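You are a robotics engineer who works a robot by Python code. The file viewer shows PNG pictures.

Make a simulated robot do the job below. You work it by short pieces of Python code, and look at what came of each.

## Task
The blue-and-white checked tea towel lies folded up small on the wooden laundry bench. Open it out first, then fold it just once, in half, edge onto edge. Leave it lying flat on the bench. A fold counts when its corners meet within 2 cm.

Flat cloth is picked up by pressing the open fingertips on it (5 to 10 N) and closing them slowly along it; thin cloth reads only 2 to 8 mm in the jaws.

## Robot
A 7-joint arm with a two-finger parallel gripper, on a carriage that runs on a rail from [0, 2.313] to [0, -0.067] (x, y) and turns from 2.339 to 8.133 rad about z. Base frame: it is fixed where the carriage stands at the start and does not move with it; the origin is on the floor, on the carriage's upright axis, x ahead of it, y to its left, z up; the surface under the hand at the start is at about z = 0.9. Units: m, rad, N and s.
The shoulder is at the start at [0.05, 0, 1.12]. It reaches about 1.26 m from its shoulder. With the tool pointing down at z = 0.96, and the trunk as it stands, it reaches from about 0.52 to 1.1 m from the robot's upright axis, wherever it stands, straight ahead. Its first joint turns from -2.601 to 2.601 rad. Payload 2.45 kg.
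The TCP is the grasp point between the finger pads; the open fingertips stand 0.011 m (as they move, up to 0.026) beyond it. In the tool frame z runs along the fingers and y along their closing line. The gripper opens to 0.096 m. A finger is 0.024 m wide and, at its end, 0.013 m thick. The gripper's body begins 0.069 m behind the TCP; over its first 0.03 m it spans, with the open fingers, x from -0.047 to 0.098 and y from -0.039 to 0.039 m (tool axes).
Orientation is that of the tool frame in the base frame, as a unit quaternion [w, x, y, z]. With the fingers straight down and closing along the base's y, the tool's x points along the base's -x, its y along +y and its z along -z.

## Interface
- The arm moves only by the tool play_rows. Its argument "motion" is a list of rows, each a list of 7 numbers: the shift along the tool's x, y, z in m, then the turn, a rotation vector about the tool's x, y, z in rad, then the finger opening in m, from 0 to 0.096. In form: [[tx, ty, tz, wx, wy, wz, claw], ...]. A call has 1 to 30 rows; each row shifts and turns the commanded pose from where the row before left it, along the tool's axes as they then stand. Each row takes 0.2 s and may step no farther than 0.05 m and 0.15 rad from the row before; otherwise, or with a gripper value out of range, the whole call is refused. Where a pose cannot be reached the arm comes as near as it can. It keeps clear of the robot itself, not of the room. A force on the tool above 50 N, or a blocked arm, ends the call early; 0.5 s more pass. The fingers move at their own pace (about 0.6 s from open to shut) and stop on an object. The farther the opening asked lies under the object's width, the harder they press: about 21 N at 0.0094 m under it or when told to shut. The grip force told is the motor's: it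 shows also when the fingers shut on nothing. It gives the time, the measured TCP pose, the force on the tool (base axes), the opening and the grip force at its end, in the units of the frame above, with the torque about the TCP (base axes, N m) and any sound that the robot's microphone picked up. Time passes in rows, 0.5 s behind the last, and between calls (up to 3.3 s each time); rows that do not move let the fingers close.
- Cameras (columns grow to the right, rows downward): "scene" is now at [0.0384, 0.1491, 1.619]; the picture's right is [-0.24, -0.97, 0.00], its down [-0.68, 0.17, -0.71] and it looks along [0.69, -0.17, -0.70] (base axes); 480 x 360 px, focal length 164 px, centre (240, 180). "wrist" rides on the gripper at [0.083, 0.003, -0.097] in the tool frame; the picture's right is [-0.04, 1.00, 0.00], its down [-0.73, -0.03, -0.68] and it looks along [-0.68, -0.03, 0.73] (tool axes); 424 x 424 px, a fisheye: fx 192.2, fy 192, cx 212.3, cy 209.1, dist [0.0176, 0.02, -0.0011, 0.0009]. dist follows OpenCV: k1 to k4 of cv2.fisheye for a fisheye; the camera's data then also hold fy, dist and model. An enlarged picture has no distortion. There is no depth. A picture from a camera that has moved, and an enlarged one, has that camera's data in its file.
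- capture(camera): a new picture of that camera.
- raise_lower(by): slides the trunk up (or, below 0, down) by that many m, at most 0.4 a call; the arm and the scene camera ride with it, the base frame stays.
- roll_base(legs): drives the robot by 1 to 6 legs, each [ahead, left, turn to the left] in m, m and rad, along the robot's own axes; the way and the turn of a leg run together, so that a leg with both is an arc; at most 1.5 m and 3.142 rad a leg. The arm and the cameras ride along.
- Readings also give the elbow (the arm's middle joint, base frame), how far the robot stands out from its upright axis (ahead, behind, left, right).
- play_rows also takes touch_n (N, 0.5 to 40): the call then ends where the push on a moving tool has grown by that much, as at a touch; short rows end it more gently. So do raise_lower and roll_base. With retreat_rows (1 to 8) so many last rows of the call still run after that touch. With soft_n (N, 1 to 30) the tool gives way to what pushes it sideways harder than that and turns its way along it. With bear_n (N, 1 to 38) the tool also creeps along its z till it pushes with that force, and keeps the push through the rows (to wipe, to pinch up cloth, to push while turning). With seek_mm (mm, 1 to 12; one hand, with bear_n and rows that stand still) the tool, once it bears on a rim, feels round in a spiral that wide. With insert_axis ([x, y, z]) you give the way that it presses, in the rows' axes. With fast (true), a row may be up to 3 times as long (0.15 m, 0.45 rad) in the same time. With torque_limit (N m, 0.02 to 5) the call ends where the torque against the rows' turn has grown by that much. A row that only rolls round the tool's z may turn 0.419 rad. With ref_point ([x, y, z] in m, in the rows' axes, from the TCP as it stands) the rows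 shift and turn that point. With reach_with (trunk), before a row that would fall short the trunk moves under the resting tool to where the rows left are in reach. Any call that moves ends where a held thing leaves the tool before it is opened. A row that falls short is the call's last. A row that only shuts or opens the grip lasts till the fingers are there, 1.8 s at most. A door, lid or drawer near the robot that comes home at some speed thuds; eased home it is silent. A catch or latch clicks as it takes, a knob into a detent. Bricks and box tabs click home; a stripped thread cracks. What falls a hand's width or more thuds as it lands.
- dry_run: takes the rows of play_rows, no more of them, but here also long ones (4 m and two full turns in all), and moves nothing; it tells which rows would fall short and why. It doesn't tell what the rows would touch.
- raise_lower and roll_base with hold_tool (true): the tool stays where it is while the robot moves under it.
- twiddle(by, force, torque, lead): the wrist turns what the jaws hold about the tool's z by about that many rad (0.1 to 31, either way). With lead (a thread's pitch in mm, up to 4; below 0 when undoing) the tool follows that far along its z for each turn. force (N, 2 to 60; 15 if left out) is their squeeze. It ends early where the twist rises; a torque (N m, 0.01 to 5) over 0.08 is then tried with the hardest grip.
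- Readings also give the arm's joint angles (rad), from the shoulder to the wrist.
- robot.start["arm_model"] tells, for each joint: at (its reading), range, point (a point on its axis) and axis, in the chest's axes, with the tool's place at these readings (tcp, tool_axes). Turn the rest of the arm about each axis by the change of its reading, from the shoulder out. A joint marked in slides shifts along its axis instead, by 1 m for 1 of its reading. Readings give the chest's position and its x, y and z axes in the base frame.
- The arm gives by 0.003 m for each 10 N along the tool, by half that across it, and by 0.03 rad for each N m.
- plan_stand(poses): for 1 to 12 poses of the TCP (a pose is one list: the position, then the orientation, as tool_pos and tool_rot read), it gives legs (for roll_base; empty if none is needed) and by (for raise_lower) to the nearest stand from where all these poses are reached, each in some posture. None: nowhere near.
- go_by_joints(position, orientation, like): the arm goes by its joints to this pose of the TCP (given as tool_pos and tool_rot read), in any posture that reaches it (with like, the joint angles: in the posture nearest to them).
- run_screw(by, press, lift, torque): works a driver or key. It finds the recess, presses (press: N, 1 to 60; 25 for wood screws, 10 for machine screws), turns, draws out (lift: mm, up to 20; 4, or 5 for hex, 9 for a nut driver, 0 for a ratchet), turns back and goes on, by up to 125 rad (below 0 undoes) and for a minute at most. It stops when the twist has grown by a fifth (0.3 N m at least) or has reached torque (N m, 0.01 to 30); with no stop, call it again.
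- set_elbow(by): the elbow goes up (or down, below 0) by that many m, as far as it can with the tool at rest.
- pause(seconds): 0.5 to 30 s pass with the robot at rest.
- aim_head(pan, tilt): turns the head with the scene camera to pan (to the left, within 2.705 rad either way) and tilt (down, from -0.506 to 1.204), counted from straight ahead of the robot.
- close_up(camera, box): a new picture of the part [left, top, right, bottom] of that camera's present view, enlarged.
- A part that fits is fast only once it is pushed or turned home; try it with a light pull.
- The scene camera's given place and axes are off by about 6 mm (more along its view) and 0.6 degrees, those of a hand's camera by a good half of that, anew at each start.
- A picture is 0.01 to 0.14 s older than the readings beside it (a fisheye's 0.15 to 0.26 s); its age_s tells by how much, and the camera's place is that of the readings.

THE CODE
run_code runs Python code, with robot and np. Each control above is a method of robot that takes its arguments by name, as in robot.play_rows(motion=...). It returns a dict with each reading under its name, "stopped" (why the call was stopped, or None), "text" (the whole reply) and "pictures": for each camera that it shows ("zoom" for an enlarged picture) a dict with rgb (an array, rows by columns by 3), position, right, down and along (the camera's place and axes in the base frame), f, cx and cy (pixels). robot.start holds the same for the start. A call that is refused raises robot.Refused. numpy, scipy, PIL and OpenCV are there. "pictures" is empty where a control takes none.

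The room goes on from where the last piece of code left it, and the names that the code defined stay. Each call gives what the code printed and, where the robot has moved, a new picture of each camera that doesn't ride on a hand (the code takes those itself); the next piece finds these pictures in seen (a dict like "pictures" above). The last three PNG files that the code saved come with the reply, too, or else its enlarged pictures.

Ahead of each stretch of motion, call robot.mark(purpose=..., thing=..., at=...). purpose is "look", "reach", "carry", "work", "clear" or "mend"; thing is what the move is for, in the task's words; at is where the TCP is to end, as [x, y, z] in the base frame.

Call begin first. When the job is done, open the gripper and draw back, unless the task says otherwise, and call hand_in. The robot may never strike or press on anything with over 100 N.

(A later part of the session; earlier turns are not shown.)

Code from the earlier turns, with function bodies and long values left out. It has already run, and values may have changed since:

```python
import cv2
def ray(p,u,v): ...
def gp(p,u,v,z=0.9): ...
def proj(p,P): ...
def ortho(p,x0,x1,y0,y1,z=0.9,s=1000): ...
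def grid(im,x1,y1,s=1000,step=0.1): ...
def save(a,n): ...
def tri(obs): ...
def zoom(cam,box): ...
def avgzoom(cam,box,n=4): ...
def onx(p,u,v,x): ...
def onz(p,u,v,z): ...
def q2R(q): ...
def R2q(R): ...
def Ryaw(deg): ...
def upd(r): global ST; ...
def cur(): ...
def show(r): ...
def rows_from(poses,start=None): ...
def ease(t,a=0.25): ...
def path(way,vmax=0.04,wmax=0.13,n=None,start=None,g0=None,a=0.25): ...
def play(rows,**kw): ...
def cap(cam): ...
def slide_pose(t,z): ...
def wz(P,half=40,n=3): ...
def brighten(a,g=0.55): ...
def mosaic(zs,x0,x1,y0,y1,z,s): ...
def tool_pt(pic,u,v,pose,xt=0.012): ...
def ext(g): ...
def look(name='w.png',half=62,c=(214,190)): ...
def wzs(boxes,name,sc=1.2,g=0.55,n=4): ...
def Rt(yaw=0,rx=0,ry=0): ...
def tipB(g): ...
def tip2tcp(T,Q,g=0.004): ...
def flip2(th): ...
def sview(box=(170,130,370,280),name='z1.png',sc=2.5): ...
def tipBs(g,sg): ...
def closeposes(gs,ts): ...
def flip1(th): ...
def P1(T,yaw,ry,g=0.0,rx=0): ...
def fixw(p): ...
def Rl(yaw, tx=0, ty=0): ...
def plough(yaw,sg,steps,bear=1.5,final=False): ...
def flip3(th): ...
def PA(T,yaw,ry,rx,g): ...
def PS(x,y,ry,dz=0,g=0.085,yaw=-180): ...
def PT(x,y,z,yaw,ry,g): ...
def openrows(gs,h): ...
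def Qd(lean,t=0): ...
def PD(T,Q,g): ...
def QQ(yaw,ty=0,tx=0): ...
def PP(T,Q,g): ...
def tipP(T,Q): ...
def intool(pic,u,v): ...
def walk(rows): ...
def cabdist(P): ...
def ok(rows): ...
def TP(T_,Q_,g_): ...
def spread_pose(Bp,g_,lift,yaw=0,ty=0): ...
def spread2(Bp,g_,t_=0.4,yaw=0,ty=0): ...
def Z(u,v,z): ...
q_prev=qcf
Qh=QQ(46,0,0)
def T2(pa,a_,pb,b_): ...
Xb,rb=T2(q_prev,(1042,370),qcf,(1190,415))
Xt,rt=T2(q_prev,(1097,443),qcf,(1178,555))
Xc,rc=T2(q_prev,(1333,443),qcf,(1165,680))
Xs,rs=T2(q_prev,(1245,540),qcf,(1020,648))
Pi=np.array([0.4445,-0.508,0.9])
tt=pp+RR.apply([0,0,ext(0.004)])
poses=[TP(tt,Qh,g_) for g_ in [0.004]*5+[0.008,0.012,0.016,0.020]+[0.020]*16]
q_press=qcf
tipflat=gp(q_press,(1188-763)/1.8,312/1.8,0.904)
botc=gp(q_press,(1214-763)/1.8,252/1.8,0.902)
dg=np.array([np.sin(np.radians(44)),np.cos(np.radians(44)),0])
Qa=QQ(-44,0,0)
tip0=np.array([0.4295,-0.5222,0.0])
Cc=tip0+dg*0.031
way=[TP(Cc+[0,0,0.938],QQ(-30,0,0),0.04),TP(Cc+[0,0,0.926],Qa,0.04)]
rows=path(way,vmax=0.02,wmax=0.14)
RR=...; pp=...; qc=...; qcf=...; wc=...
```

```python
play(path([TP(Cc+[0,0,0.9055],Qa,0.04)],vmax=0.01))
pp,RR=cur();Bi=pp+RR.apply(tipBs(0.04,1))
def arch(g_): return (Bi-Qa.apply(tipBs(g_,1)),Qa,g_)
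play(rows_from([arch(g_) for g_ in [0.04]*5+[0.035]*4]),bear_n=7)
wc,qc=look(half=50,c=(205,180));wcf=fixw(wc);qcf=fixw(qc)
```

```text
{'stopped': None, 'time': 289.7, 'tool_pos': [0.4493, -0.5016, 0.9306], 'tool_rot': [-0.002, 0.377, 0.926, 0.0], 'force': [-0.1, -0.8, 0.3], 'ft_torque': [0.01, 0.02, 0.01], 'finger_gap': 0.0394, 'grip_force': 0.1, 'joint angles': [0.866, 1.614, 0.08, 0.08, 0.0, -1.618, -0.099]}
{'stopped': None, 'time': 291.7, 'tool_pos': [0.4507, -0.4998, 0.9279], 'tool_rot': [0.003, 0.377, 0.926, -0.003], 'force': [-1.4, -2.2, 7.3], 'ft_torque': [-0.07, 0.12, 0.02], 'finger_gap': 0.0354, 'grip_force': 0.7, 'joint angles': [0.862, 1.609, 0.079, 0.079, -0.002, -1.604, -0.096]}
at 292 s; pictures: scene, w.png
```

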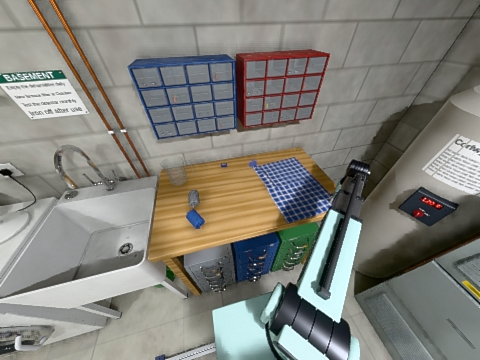

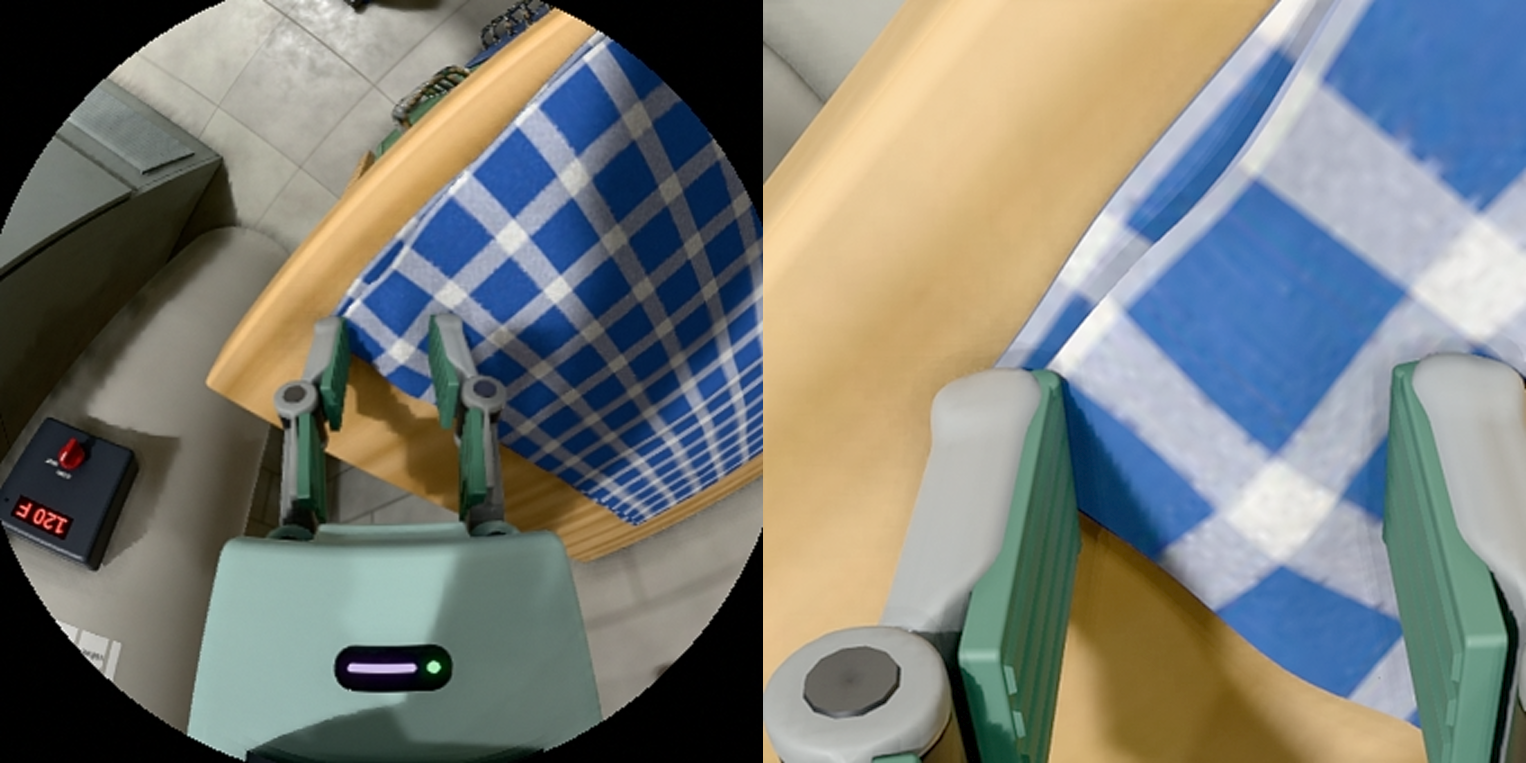

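```python
pp,RR=cur();Bi=pp+RR.apply(tipBs(0.035,1))
play(rows_from([arch(g_) for g_ in [0.031]*3]),bear_n=7)
wc,qc=look(half=50,c=(205,180));wcf=fixw(wc);qcf=fixw(qc)
pp,RR=cur();Bi=pp+RR.apply(tipBs(0.031,1))
play(rows_from([arch(g_) for g_ in [0.035,0.039,0.043,0.043]]),bear_n=6)
wc,qc=look('w2.png',half=50,c=(205,180));q_flat=fixw(qc)
robot.mark(purpose='clear',thing='front corner of the tea towel',at=[0.43,-0.52,0.98])
way=[TP(Cc+[0,0,0.925],Qa,0.043),TP((0.432,-0.52,0.955),QQ(-44,0,-24),0.043)]
rows=path(way,vmax=0.02,wmax=0.1)
play(rows)
wc,qc=look('w3.png',half=45,c=(214,160));wcf=fixw(wc);qcf=fixw(qc)
```

```text
{'stopped': None, 'time': 292.5, 'tool_pos': [0.4513, -0.4996, 0.9262], 'tool_rot': [0.0, 0.373, 0.928, 0.001], 'force': [-1.4, -1.7, 7.5], 'ft_torque': [-0.12, 0.12, 0.01], 'finger_gap': 0.0316, 'grip_force': 1.4, 'joint angles': [0.86, 1.611, 0.08, 0.08, 0.002, -1.611, -0.099]}
{'stopped': None, 'time': 293.6, 'tool_pos': [0.4474, -0.5013, 0.9273], 'tool_rot': [0.0, 0.372, 0.928, 0.003], 'force': [1.6, 2.0, 5.4], 'ft_torque': [0.05, -0.01, -0.02], 'finger_gap': 0.0428, 'grip_force': 0.2, 'joint angles': [0.869, 1.609, 0.08, 0.08, 0.005, -1.613, -0.11]}
{'stopped': None, 'time': 295.6, 'tool_pos': [0.4219, -0.5293, 0.9743], 'tool_rot': [0.077, 0.369, 0.906, 0.191], 'force': [0.1, -0.6, 0.7], 'ft_torque': [0.04, 0.02, -0.01], 'finger_gap': 0.0424, 'grip_force': 0.1, 'joint angles': [1.059, 1.653, 0.094, 0.093, 0.405, -1.765, -0.236]}
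at 296 s; pictures: scene, w.png, w2.png, w3.png
```

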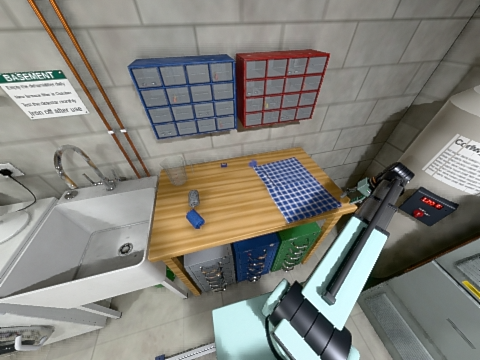

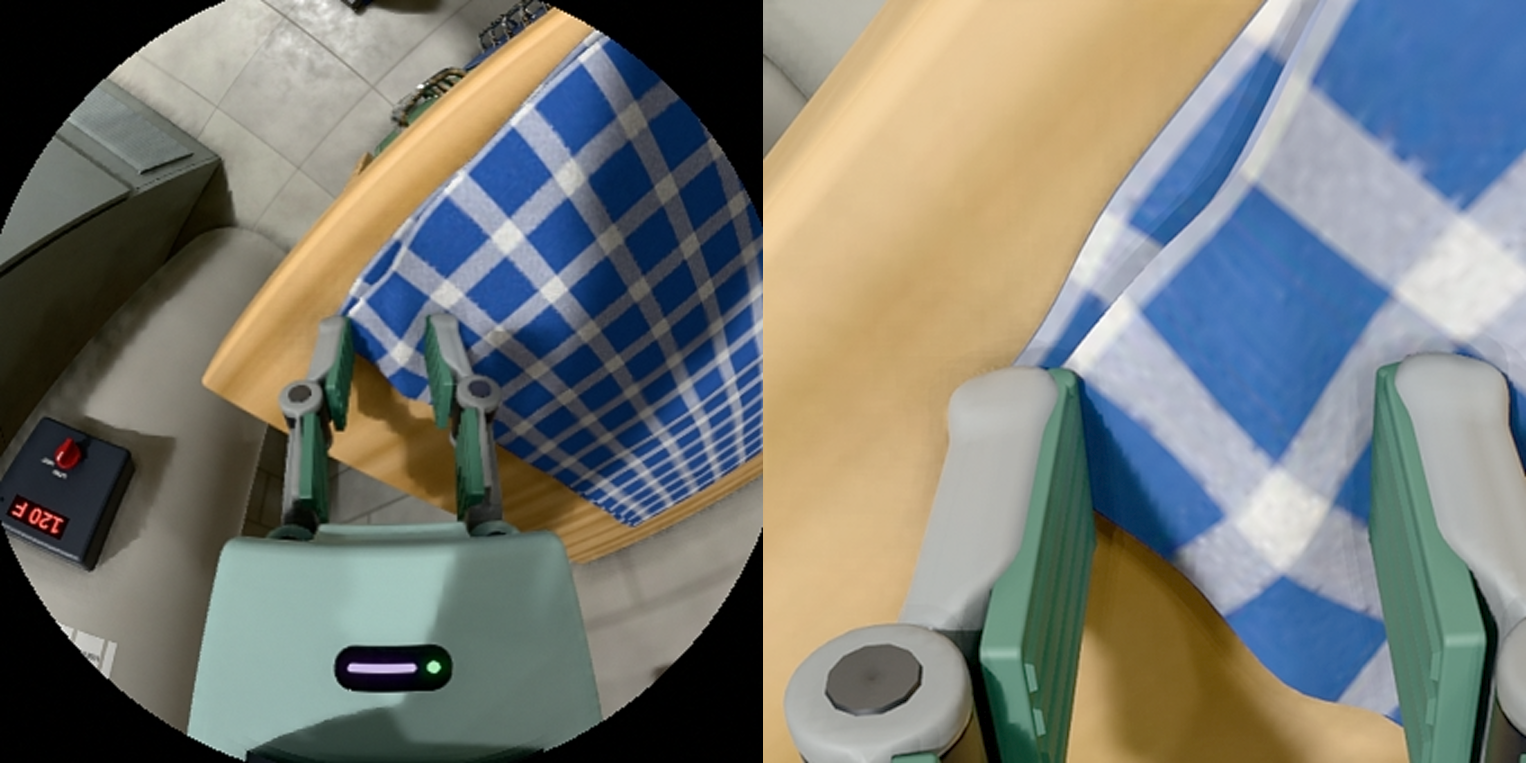

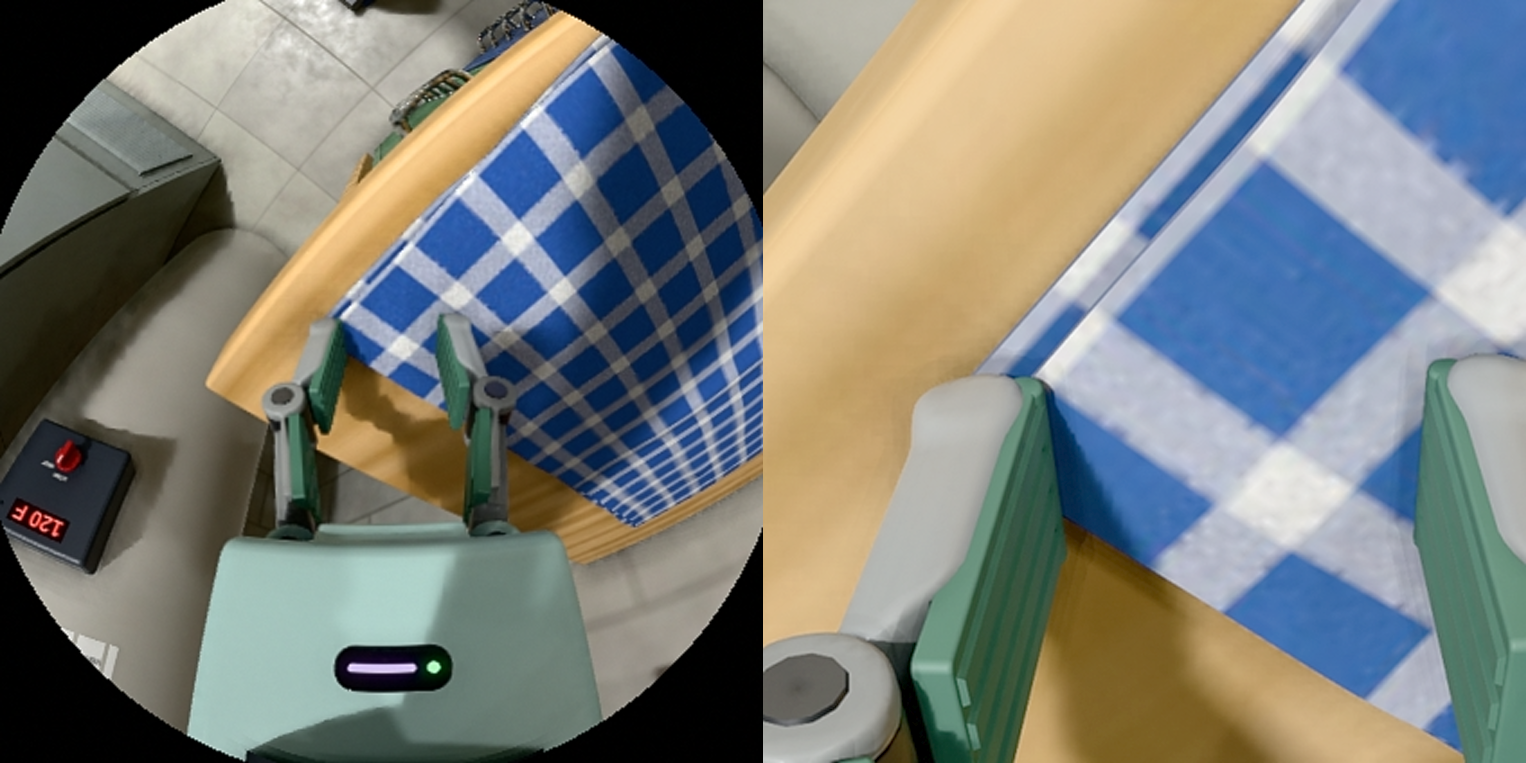

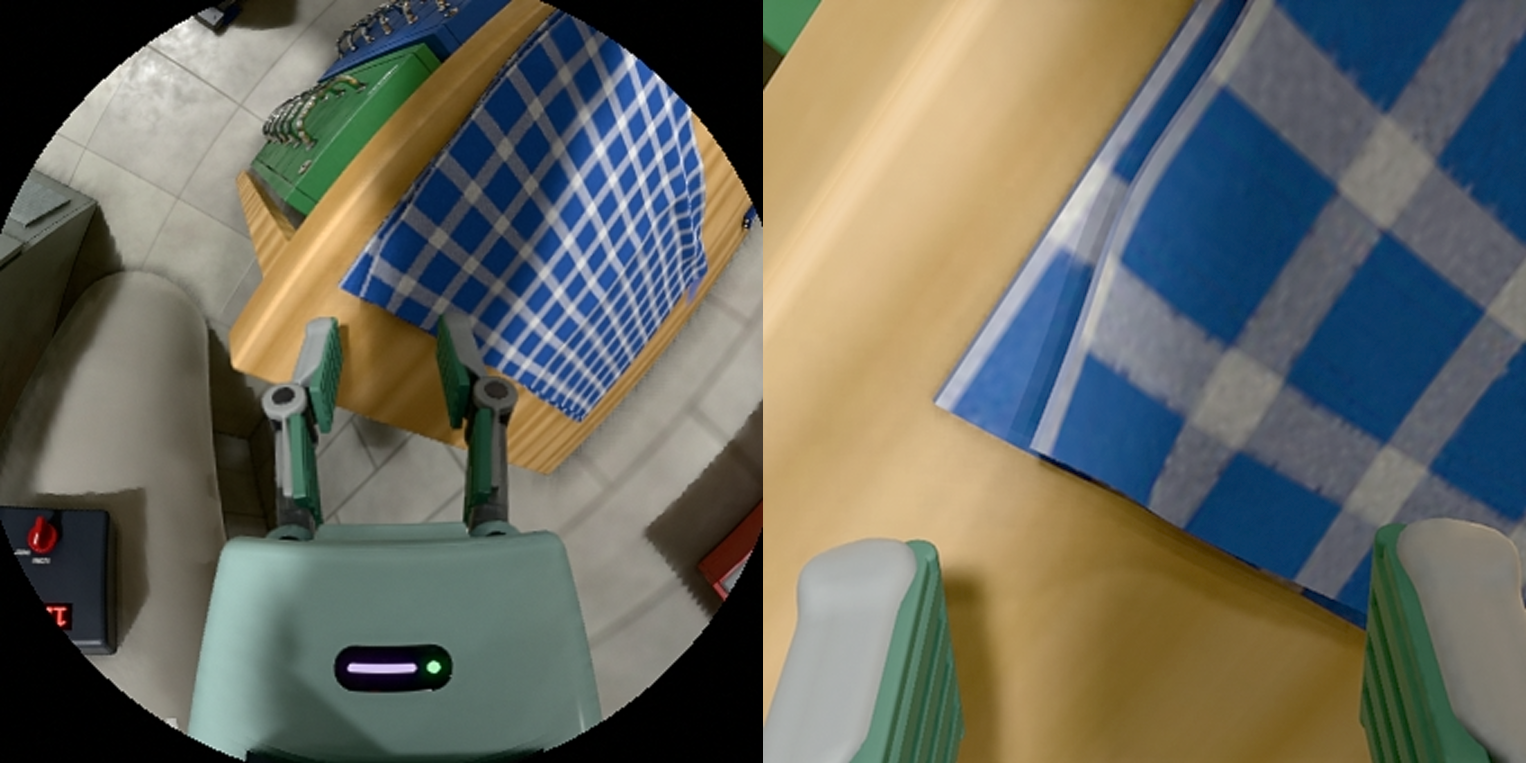

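```python
qs=avgzoom('scene',[326,196,350,214],10);save(brighten(cv2.resize(qs['rgb'],None,fx=2.4,fy=2.4,interpolation=cv2.INTER_CUBIC),0.6),'z1.png')
Bc=Z(935,403,0.902);print('bottom',Bc)
for z_ in (0.903,0.906,0.909,0.912,0.915,0.918):
    Tt=Z(1032,450,z_);print(Tt,(Tt-Bc).round(4),'dist',round(np.linalg.norm(Tt-Bc),4))
```

```text
bottom [ 0.4261 -0.5246  0.902 ]
[ 0.4408 -0.5227  0.903 ] [0.0147 0.0019 0.001 ] dist 0.0149
[ 0.4388 -0.5221  0.906 ] [0.0127 0.0025 0.004 ] dist 0.0135
[ 0.4369 -0.5216  0.909 ] [0.0108 0.003  0.007 ] dist 0.0132
[ 0.4349 -0.5211  0.912 ] [0.0088 0.0035 0.01  ] dist 0.0138
[ 0.433  -0.5206  0.915 ] [0.0069 0.004  0.013 ] dist 0.0153
[ 0.431 -0.52   0.918] [0.0049 0.0046 0.016 ] dist 0.0174
at 296 s; pictures: z1.png
```

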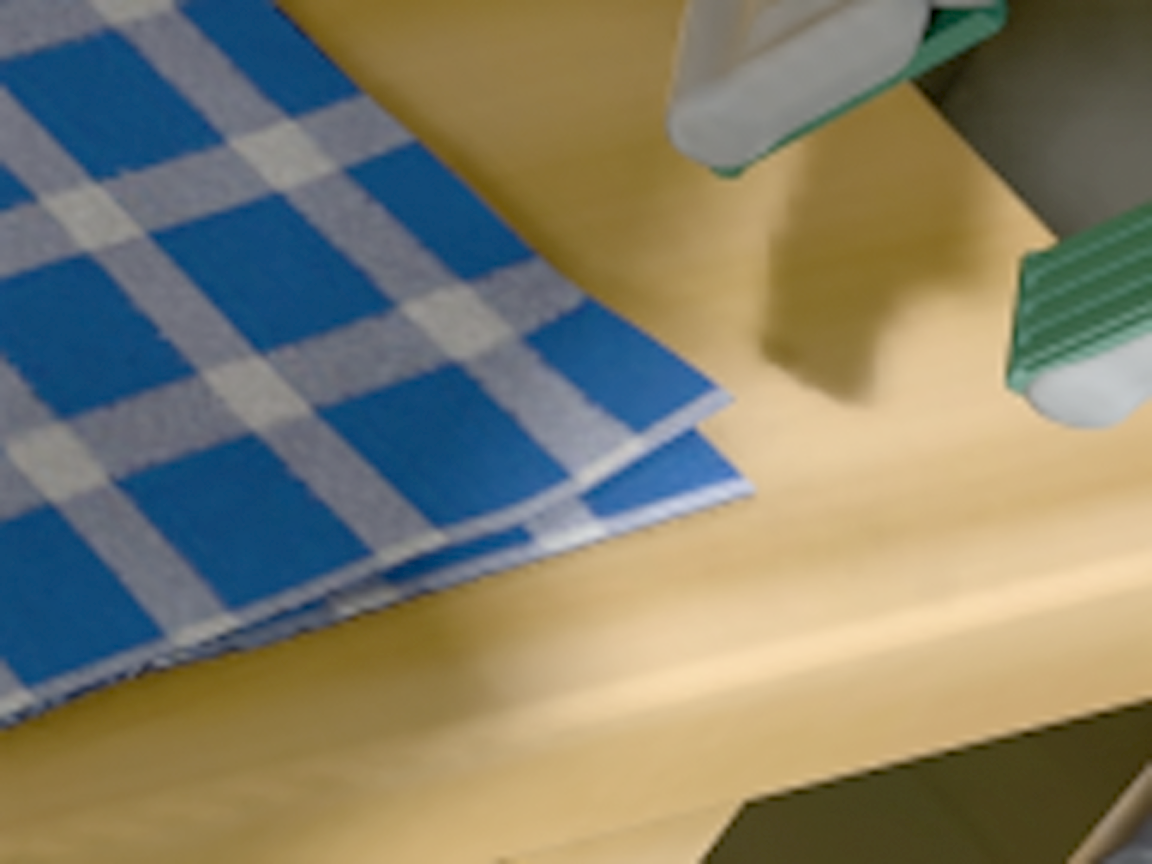

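```python
Bs=gp(qs,753/2.4,491/2.4,0.902);qs2=dict(qs);qs2['position']=qs['position']+(Bc-Bs)
Xt,rt=tri([(qs2,735/2.4,399/2.4),(qcf,(1031-763)/1.8,451/1.8)]);print(Xt.round(4),np.round(rt,4),(Xt-Bc).round(4),np.linalg.norm(Xt-Bc))
for nm,a_,b_ in [('cross1',(460,322),(1237,398)),('s1 near edge',(605,468),(1095,300)),('c1 end edge',(565,278),(1168,518)),('s2 near edge',(410,555),(1235,55)),('cross(2,1)',(258,395),(1385,172)),('cross(1,2)',(280,155),(1388,482))]:
    X_,r_=tri([(qs2,a_[0]/2.4,a_[1]/2.4),(qcf,(b_[0]-763)/1.8,b_[1]/1.8)]);print(nm,X_.round(4),np.round(r_,4))
```

```text
[ 0.4332 -0.5208  0.9149] [0.0002 0.0002] [0.0071 0.0038 0.0129] 0.015226444841313448
cross1 [ 0.4601 -0.5013  0.9051] [0.0001 0.0001]
s1 near edge [ 0.4321 -0.5026  0.9071] [0.0002 0.0002]
c1 end edge [ 0.4622 -0.5194  0.9069] [0. 0.]
s2 near edge [ 0.4295 -0.4715  0.9021] [0.001 0.001]
cross(2,1) [ 0.4579 -0.468   0.9021] [0.0002 0.0002]
cross(1,2) [ 0.4941 -0.4972  0.9031] [0.0003 0.0003]
at 296 s; pictures: none, as the robot has not moved
```

```python
Qa=QQ(-37,0,0);dg=Qa.apply([0,1,0])
tip0=np.array([0.430,-0.5223,0.0]);Cc=tip0+dg*0.0255
way=[TP(Cc+[0,0,0.928],Qa,0.03),TP(Cc+[0,0,0.9055],Qa,0.03)]
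rows=path(way,vmax=0.016,wmax=0.12);print(len(rows))
robot.mark(purpose='work',thing='tea towel: take the crease out of the front corner',at=[float(x) for x in Cc+[0,0,0.927]])
play(rows)
pp,RR=cur();Bi=pp+RR.apply(tipBs(0.03,1))
play(rows_from([arch(g_) for g_ in [0.03]*5+[0.0265,0.023,0.023]]),bear_n=7)
wc,qc=look(half=50,c=(205,180));wcf=fixw(wc);qcf=fixw(qc)
```

```text
7
{'stopped': None, 'time': 297.4, 'tool_pos': [0.4468, -0.5031, 0.9322], 'tool_rot': [0.001, 0.315, 0.949, 0.002], 'force': [-0.4, -0.5, 0.0], 'ft_torque': [0.0, 0.01, 0.0], 'finger_gap': 0.0297, 'grip_force': 0.0, 'joint angles': [0.871, 1.618, 0.08, 0.08, 0.007, -1.618, -0.232]}
{'stopped': None, 'time': 299.3, 'tool_pos': [0.4484, -0.5016, 0.9285], 'tool_rot': [0.0, 0.319, 0.948, -0.004], 'force': [-1.1, -2.2, 6.5], 'ft_torque': [-0.08, 0.05, 0.01], 'finger_gap': 0.0229, 'grip_force': 0.9, 'joint angles': [0.862, 1.611, 0.08, 0.079, -0.007, -1.607, -0.218]}
at 299 s; pictures: scene, w.png
```

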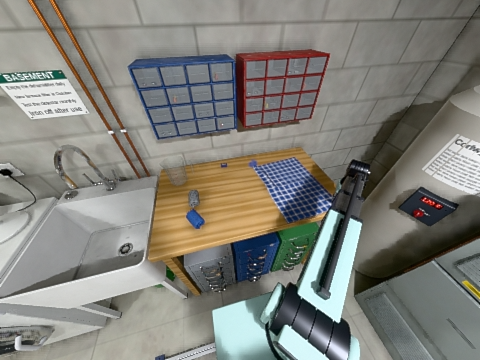

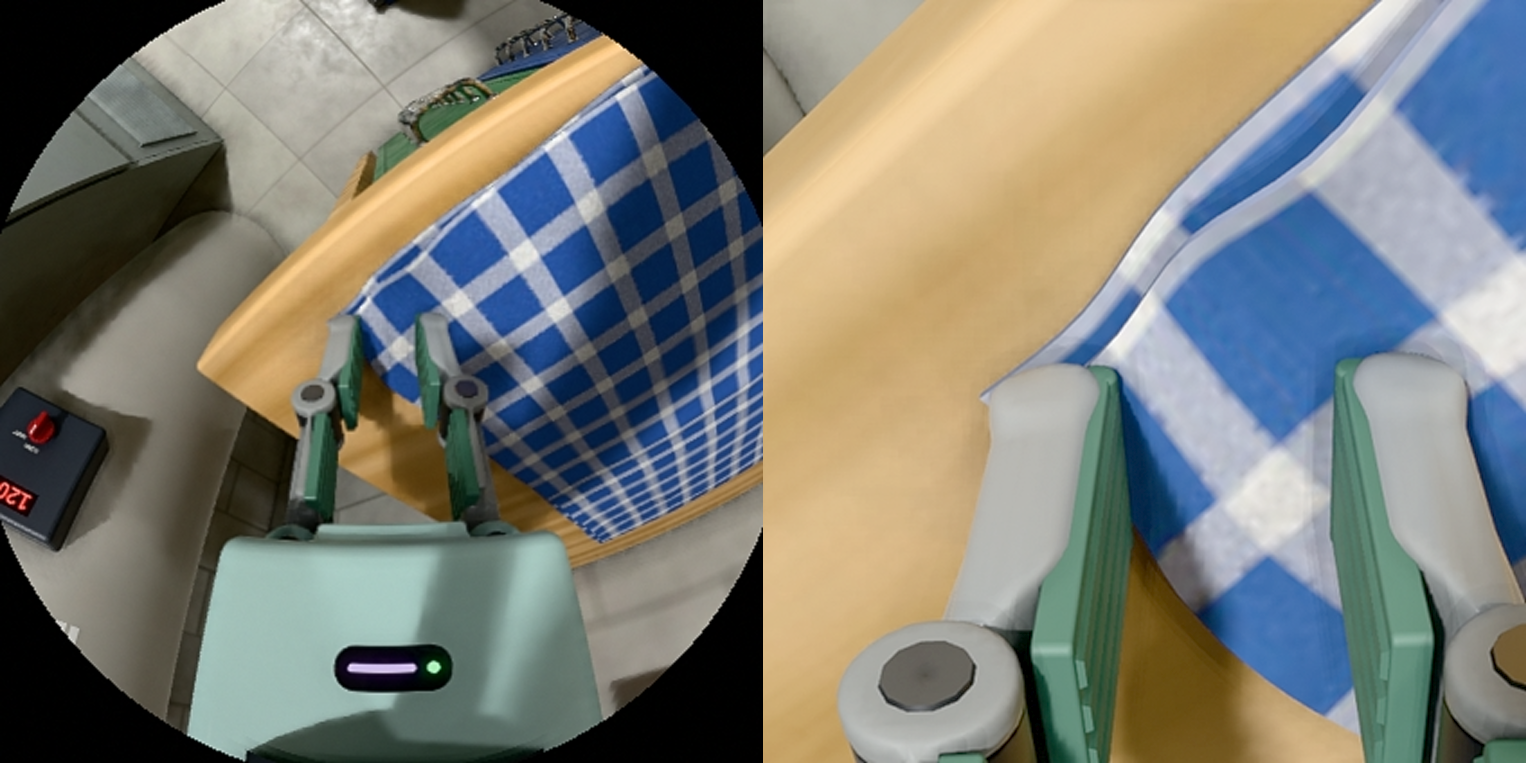

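```python
qs_=wzs([(212,160,30),(212,208,26)],'w.png',sc=1.9,g=0.75,n=5)
for nm,b_ in [('cross1',(1270,505)),('s1 near edge',(1135,320)),('s2 near edge',(1345,140)),('c1 end edge',(1180,585))]:
    print(nm,[Z(b_[0],b_[1],z_)[:2] for z_ in (0.903,0.908,0.913)])
```

```text
cross1 [array([ 0.4601, -0.5038]), array([ 0.4568, -0.5015]), array([ 0.4536, -0.4992])]
s1 near edge [array([ 0.4319, -0.4998]), array([ 0.4298, -0.4976]), array([ 0.4277, -0.4955])]
s2 near edge [array([ 0.4299, -0.4718]), array([ 0.4279, -0.4707]), array([ 0.4259, -0.4697])]
c1 end edge [array([ 0.463 , -0.5199]), array([ 0.4596, -0.517 ]), array([ 0.4563, -0.514 ])]
at 299 s; pictures: w.png
```

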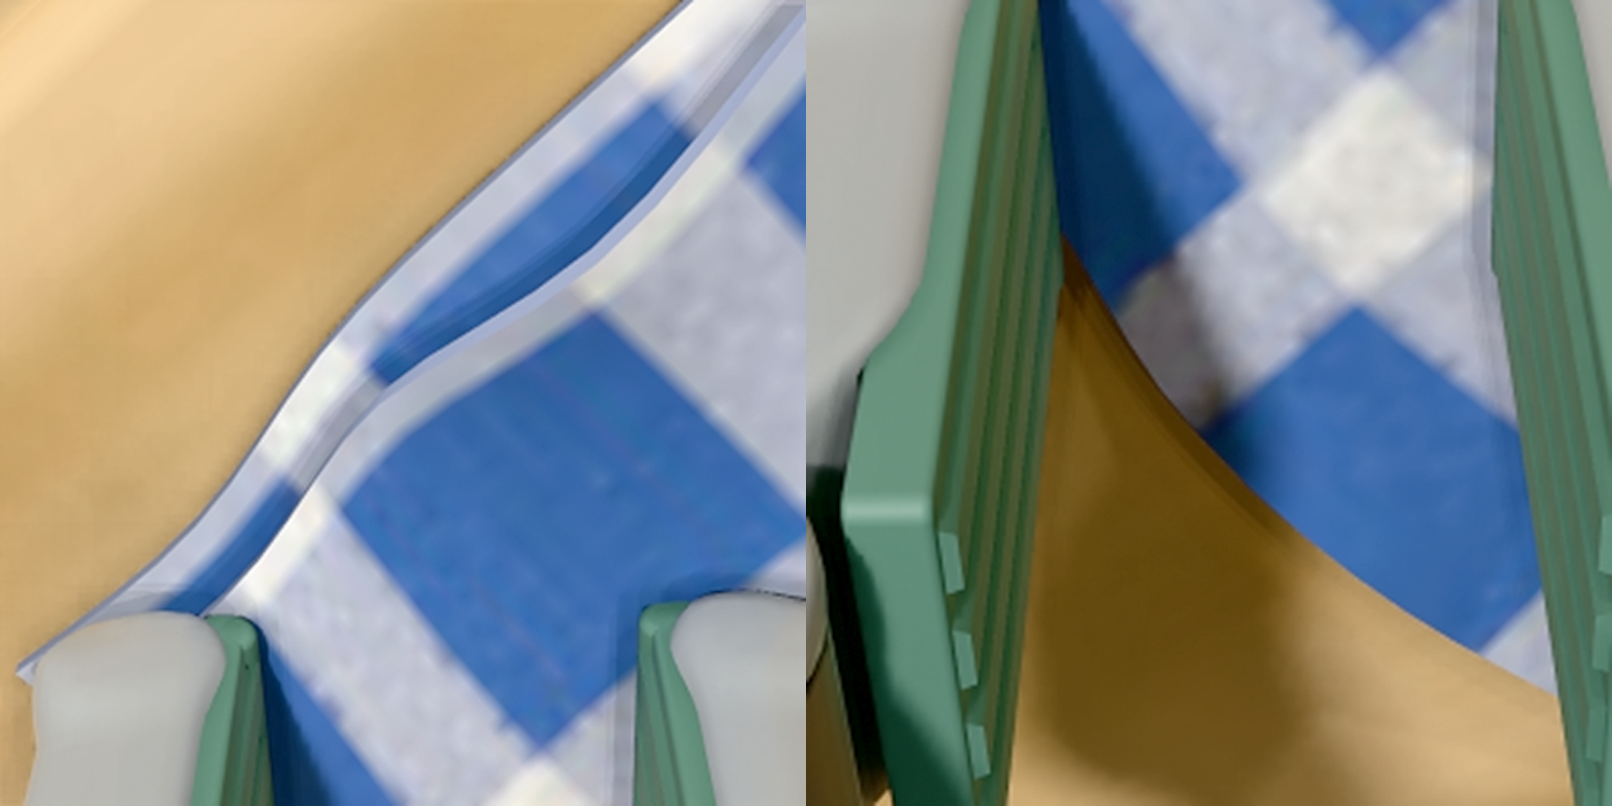

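```python
pp,RR=cur();Bi=pp+RR.apply(tipBs(0.023,1))
play(rows_from([arch(g_) for g_ in [0.019,0.019,0.019,0.023,0.027,0.031,0.0345,0.0345]]),bear_n=7)
robot.mark(purpose='clear',thing='front corner of the tea towel',at=[0.422,-0.53,0.98])
way=[TP(Cc+[0,0,0.925],Qa,0.0345),TP((0.432,-0.52,0.957),QQ(-42,0,-24),0.043)]
play(path(way,vmax=0.02,wmax=0.1))
wc,qc=look('w.png',half=45,c=(214,160));wcf=fixw(wc);qcf=fixw(qc)
qs=avgzoom('scene',[326,196,350,214],10);save(brighten(cv2.resize(qs['rgb'],None,fx=2.4,fy=2.4,interpolation=cv2.INTER_CUBIC),0.6),'z1.png')
```

```text
{'stopped': None, 'time': 301.2, 'tool_pos': [0.4453, -0.5034, 0.928], 'tool_rot': [0.0, 0.316, 0.949, 0.005], 'force': [1.1, 1.6, 4.8], 'ft_torque': [0.08, -0.06, 0.03], 'finger_gap': 0.0348, 'grip_force': 0.0, 'joint angles': [0.874, 1.609, 0.08, 0.08, 0.009, -1.616, -0.236]}
{'stopped': None, 'time': 303.1, 'tool_pos': [0.4272, -0.5272, 0.9762], 'tool_rot': [0.074, 0.349, 0.914, 0.191], 'force': [0.1, 0.1, -0.8], 'ft_torque': [0.03, 0.01, 0.0], 'finger_gap': 0.043, 'grip_force': 0.1, 'joint angles': [1.052, 1.656, 0.096, 0.096, 0.4, -1.777, -0.267]}
at 303 s; pictures: scene, w.png, z1.png
```

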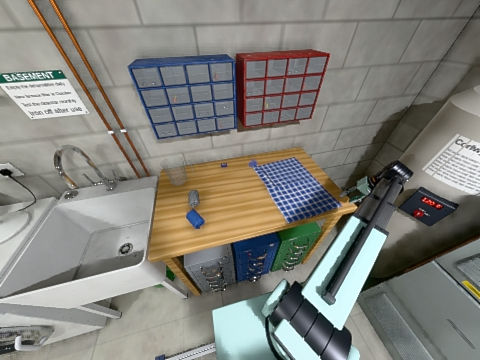

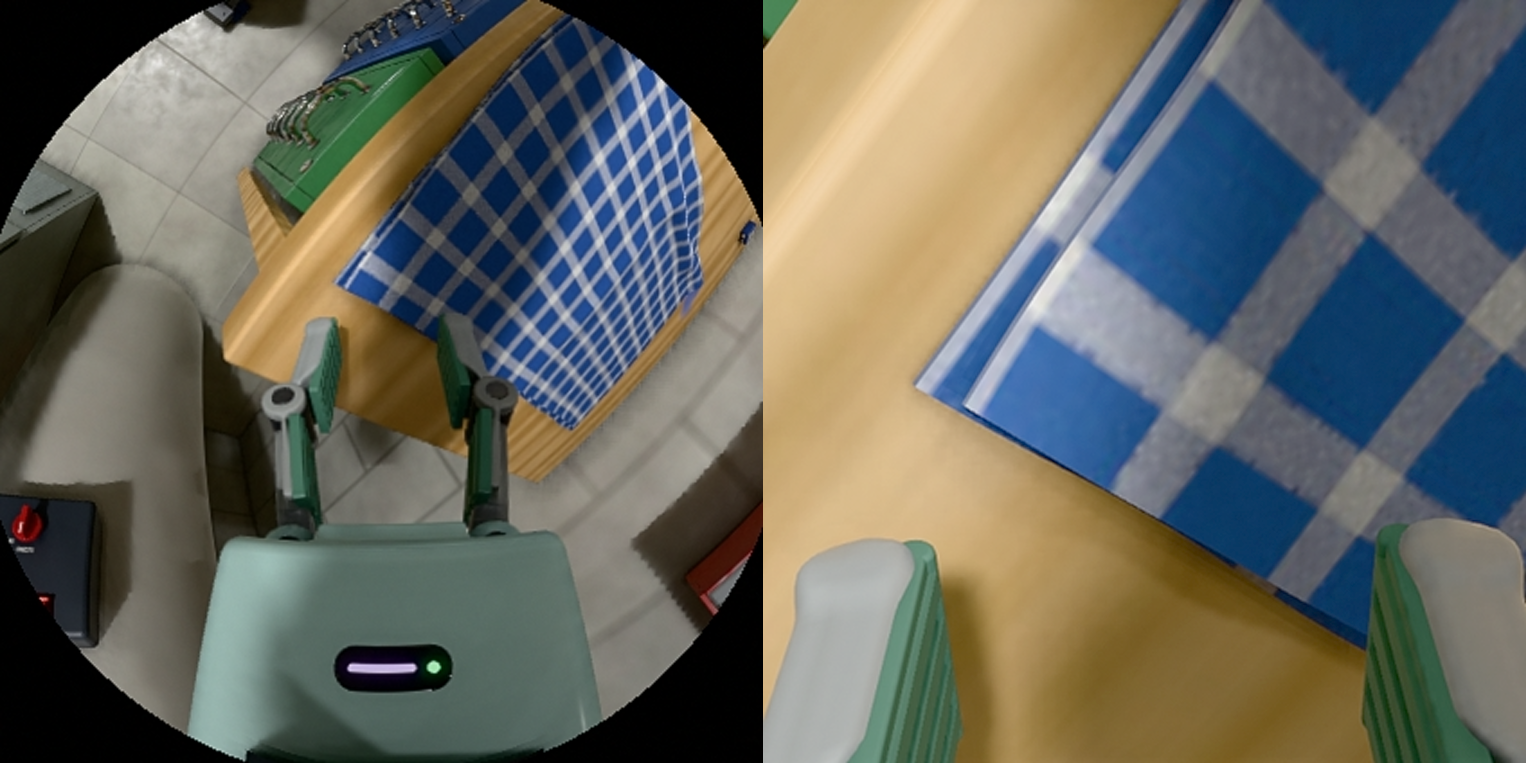

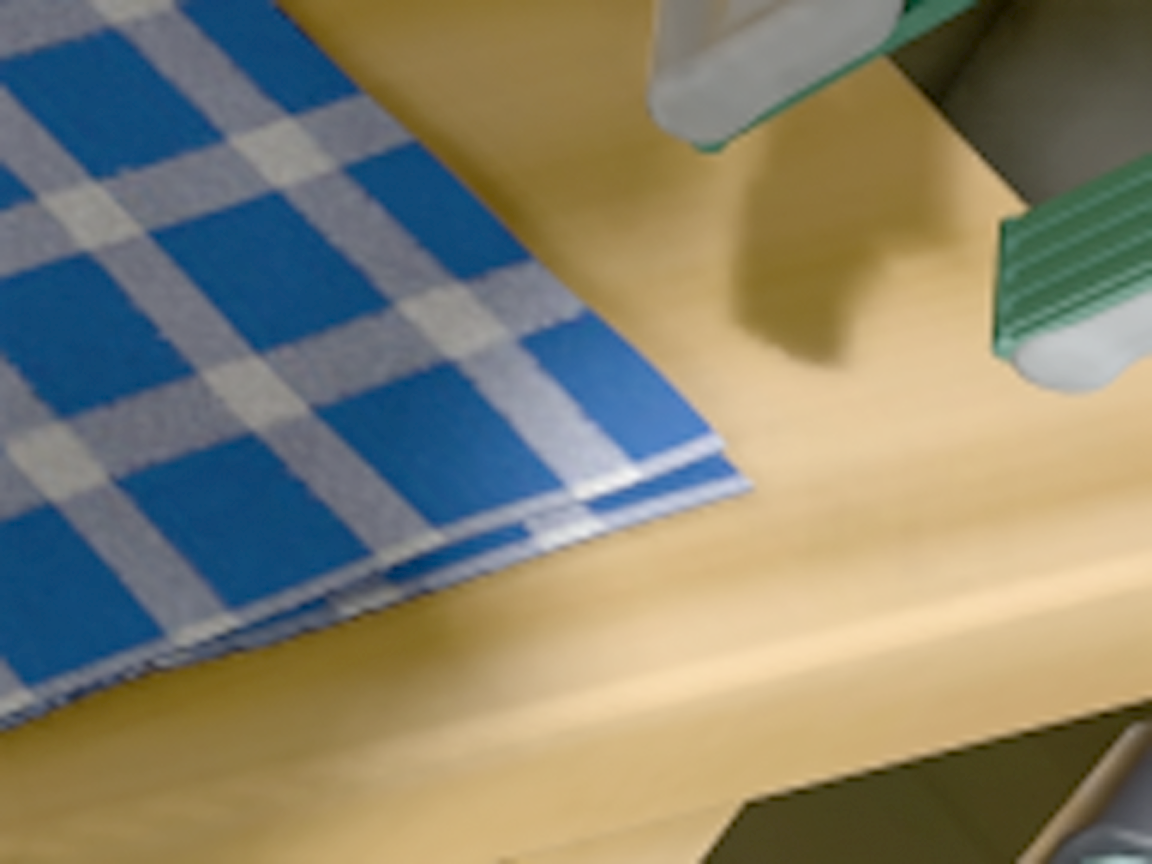

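```python
Bc=Z(915,387,0.902);Bs=gp(qs,752/2.4,487/2.4,0.902);qs2=dict(qs);qs2['position']=qs['position']+(Bc-Bs)
Xt,rt=tri([(qs2,725/2.4,445/2.4),(qcf,(965-763)/1.8,406/1.8)]);print(Xt.round(4),np.round(rt,4),(Xt-Bc).round(4),np.linalg.norm(Xt-Bc))
qF=avgzoom('scene',[245,158,305,228],8);save(brighten(cv2.resize(qF['rgb'],None,fx=2.8,fy=2.8,interpolation=cv2.INTER_CUBIC),0.7),'z1.png')
qW=avgzoom('wrist',[335,50,415,180],6);qWf=fixw(qW);print(qW['rgb'].shape)
save(brighten(cv2.resize(qW['rgb'],None,fx=2.8,fy=2.8,interpolation=cv2.INTER_CUBIC),0.7),'w.png')
qN=avgzoom('wrist',[285,0,345,60],6);save(brighten(cv2.resize(qN['rgb'],None,fx=2,fy=2,interpolation=cv2.INTER_CUBIC),0.7),'w2.png')
```

```text
[ 0.4305 -0.5217  0.9058] [0.0001 0.0001] [0.005  0.0023 0.0038] 0.006675359768597665
(424, 424, 3)
at 303 s; pictures: z1.png, w.png, w2.png
```

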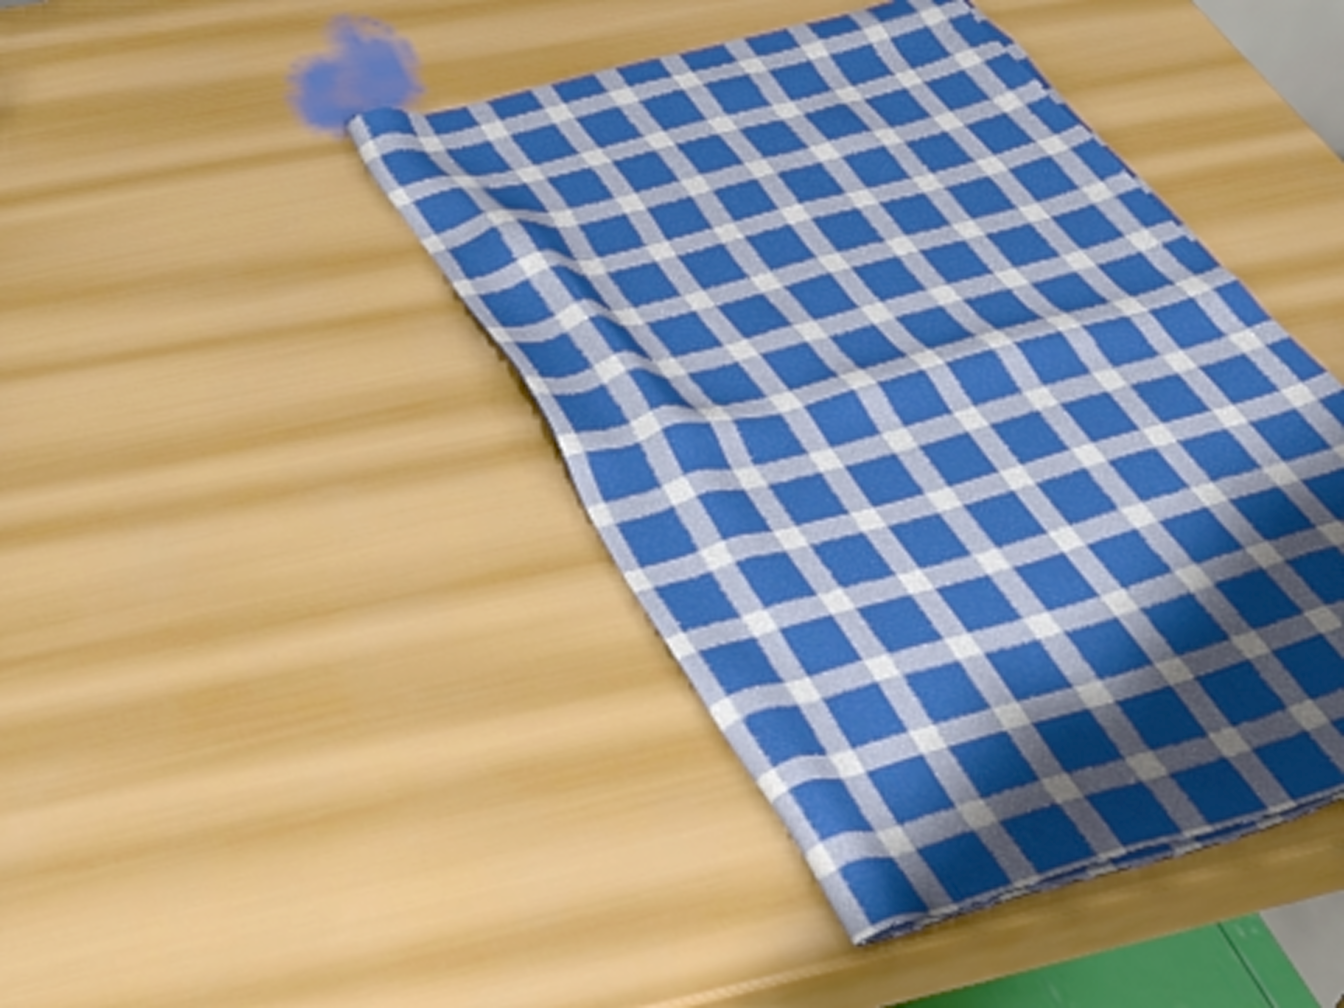

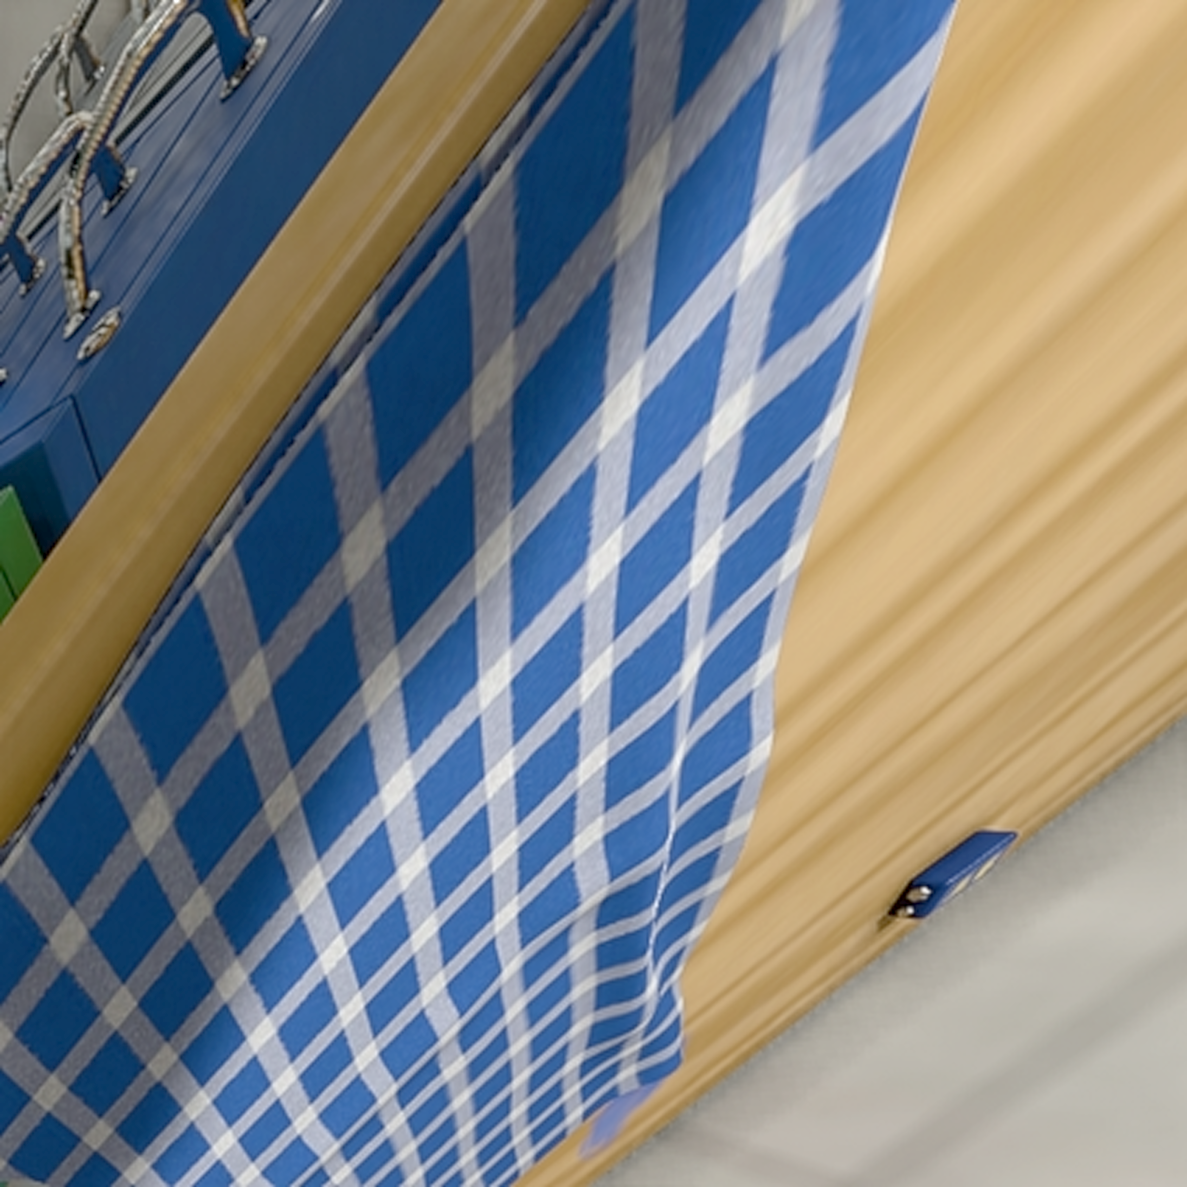

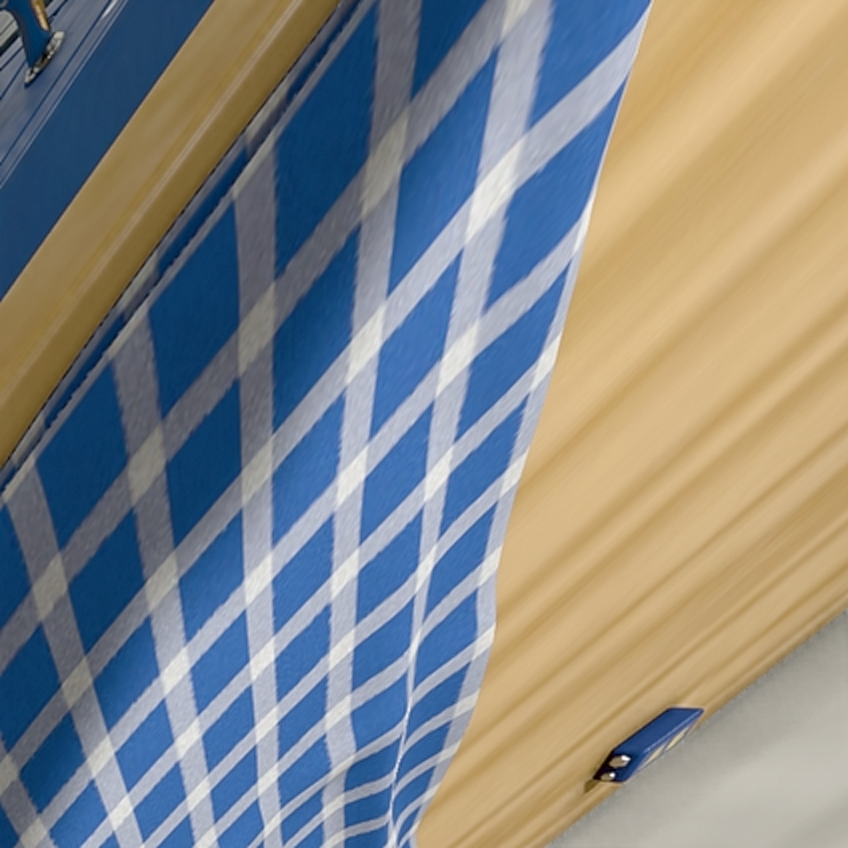

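```python
ref=gp(qWf,605/2.8,555/2.8,0.903);qF2=dict(qF);qF2['position']=qF['position']+(ref-gp(qF,878/2.8,667/2.8,0.903))
L_=[('8c2',(930,738),(620,410)),('8c4',(835,600),(597,675)),('8c6',(750,477),(590,840)),('9c2',(843,763),(765,230)),('9c3',(803,690),(728,420)),('9c4',(760,622),(705,560)),('9c5',(715,553),(690,675)),('9c6',(680,490),(678,765)),('9c7',(647,425),(668,835)),('10c3',(725,713),(875,280)),('10c5',(635,580),(795,560)),('10c6',(598,517),(768,665)),('10c7',(565,445),(760,750)),('10c8',(535,390),(738,825))]
for nm,a_,b_ in L_:
    X_,r_=tri([(qF2,a_[0]/2.8,a_[1]/2.8),(qWf,b_[0]/2.8,b_[1]/2.8)]);print(nm,X_.round(3),np.round(r_[0],4))
print('near fold end',gp(qF2,858/2.8,943/2.8,0.902).round(3),'far fold end',gp(qF2,347/2.8,125/2.8,0.904).round(3),'bench edge',gp(qF2,850/2.8,965/2.8,0.9).round(3))
qs=avgzoom('scene',[230,140,370,245],5);qs2=dict(qs);qs2['position']=qF2['position']
save(grid(ortho(qs2,0.36,0.95,-0.62,-0.05,0.903,1700),0.95,-0.05,1700,0.05),'z1.png')
s0=robot.start['pictures']['scene'];s1=cap('scene')
save(np.hstack([cv2.resize(x_['rgb'][100:290,130:380],None,fx=3,fy=3,interpolation=cv2.INTER_CUBIC) for x_ in (s0,s1)]),'z2.png')
```

```text
8c2 [ 0.476 -0.262  0.904] 0.0009
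8c4 [ 0.543 -0.257  0.904] 0.0006
8c6 [ 0.61  -0.251  0.906] 0.0014
9c2 [ 0.474 -0.227  0.903] 0.0005
9c3 [ 0.507 -0.226  0.904] 0.0006
9c4 [ 0.54  -0.224  0.905] 0.0009
9c5 [ 0.576 -0.221  0.906] 0.0014
9c6 [ 0.609 -0.22   0.909] 0.002
9c7 [ 0.641 -0.219  0.911] 0.0007
10c3 [ 0.506 -0.194  0.906] 0.0029
10c5 [ 0.572 -0.186  0.905] 0.0018
10c6 [ 0.606 -0.184  0.906] 0.0022
10c7 [ 0.64  -0.182  0.911] 0.0013
10c8 [ 0.673 -0.182  0.912] 0.0023
near fold end [ 0.405 -0.199  0.902] far fold end [ 0.862 -0.159  0.904] bench edge [ 0.399 -0.194  0.9  ]
at 303 s; pictures: z1.png, z2.png
```

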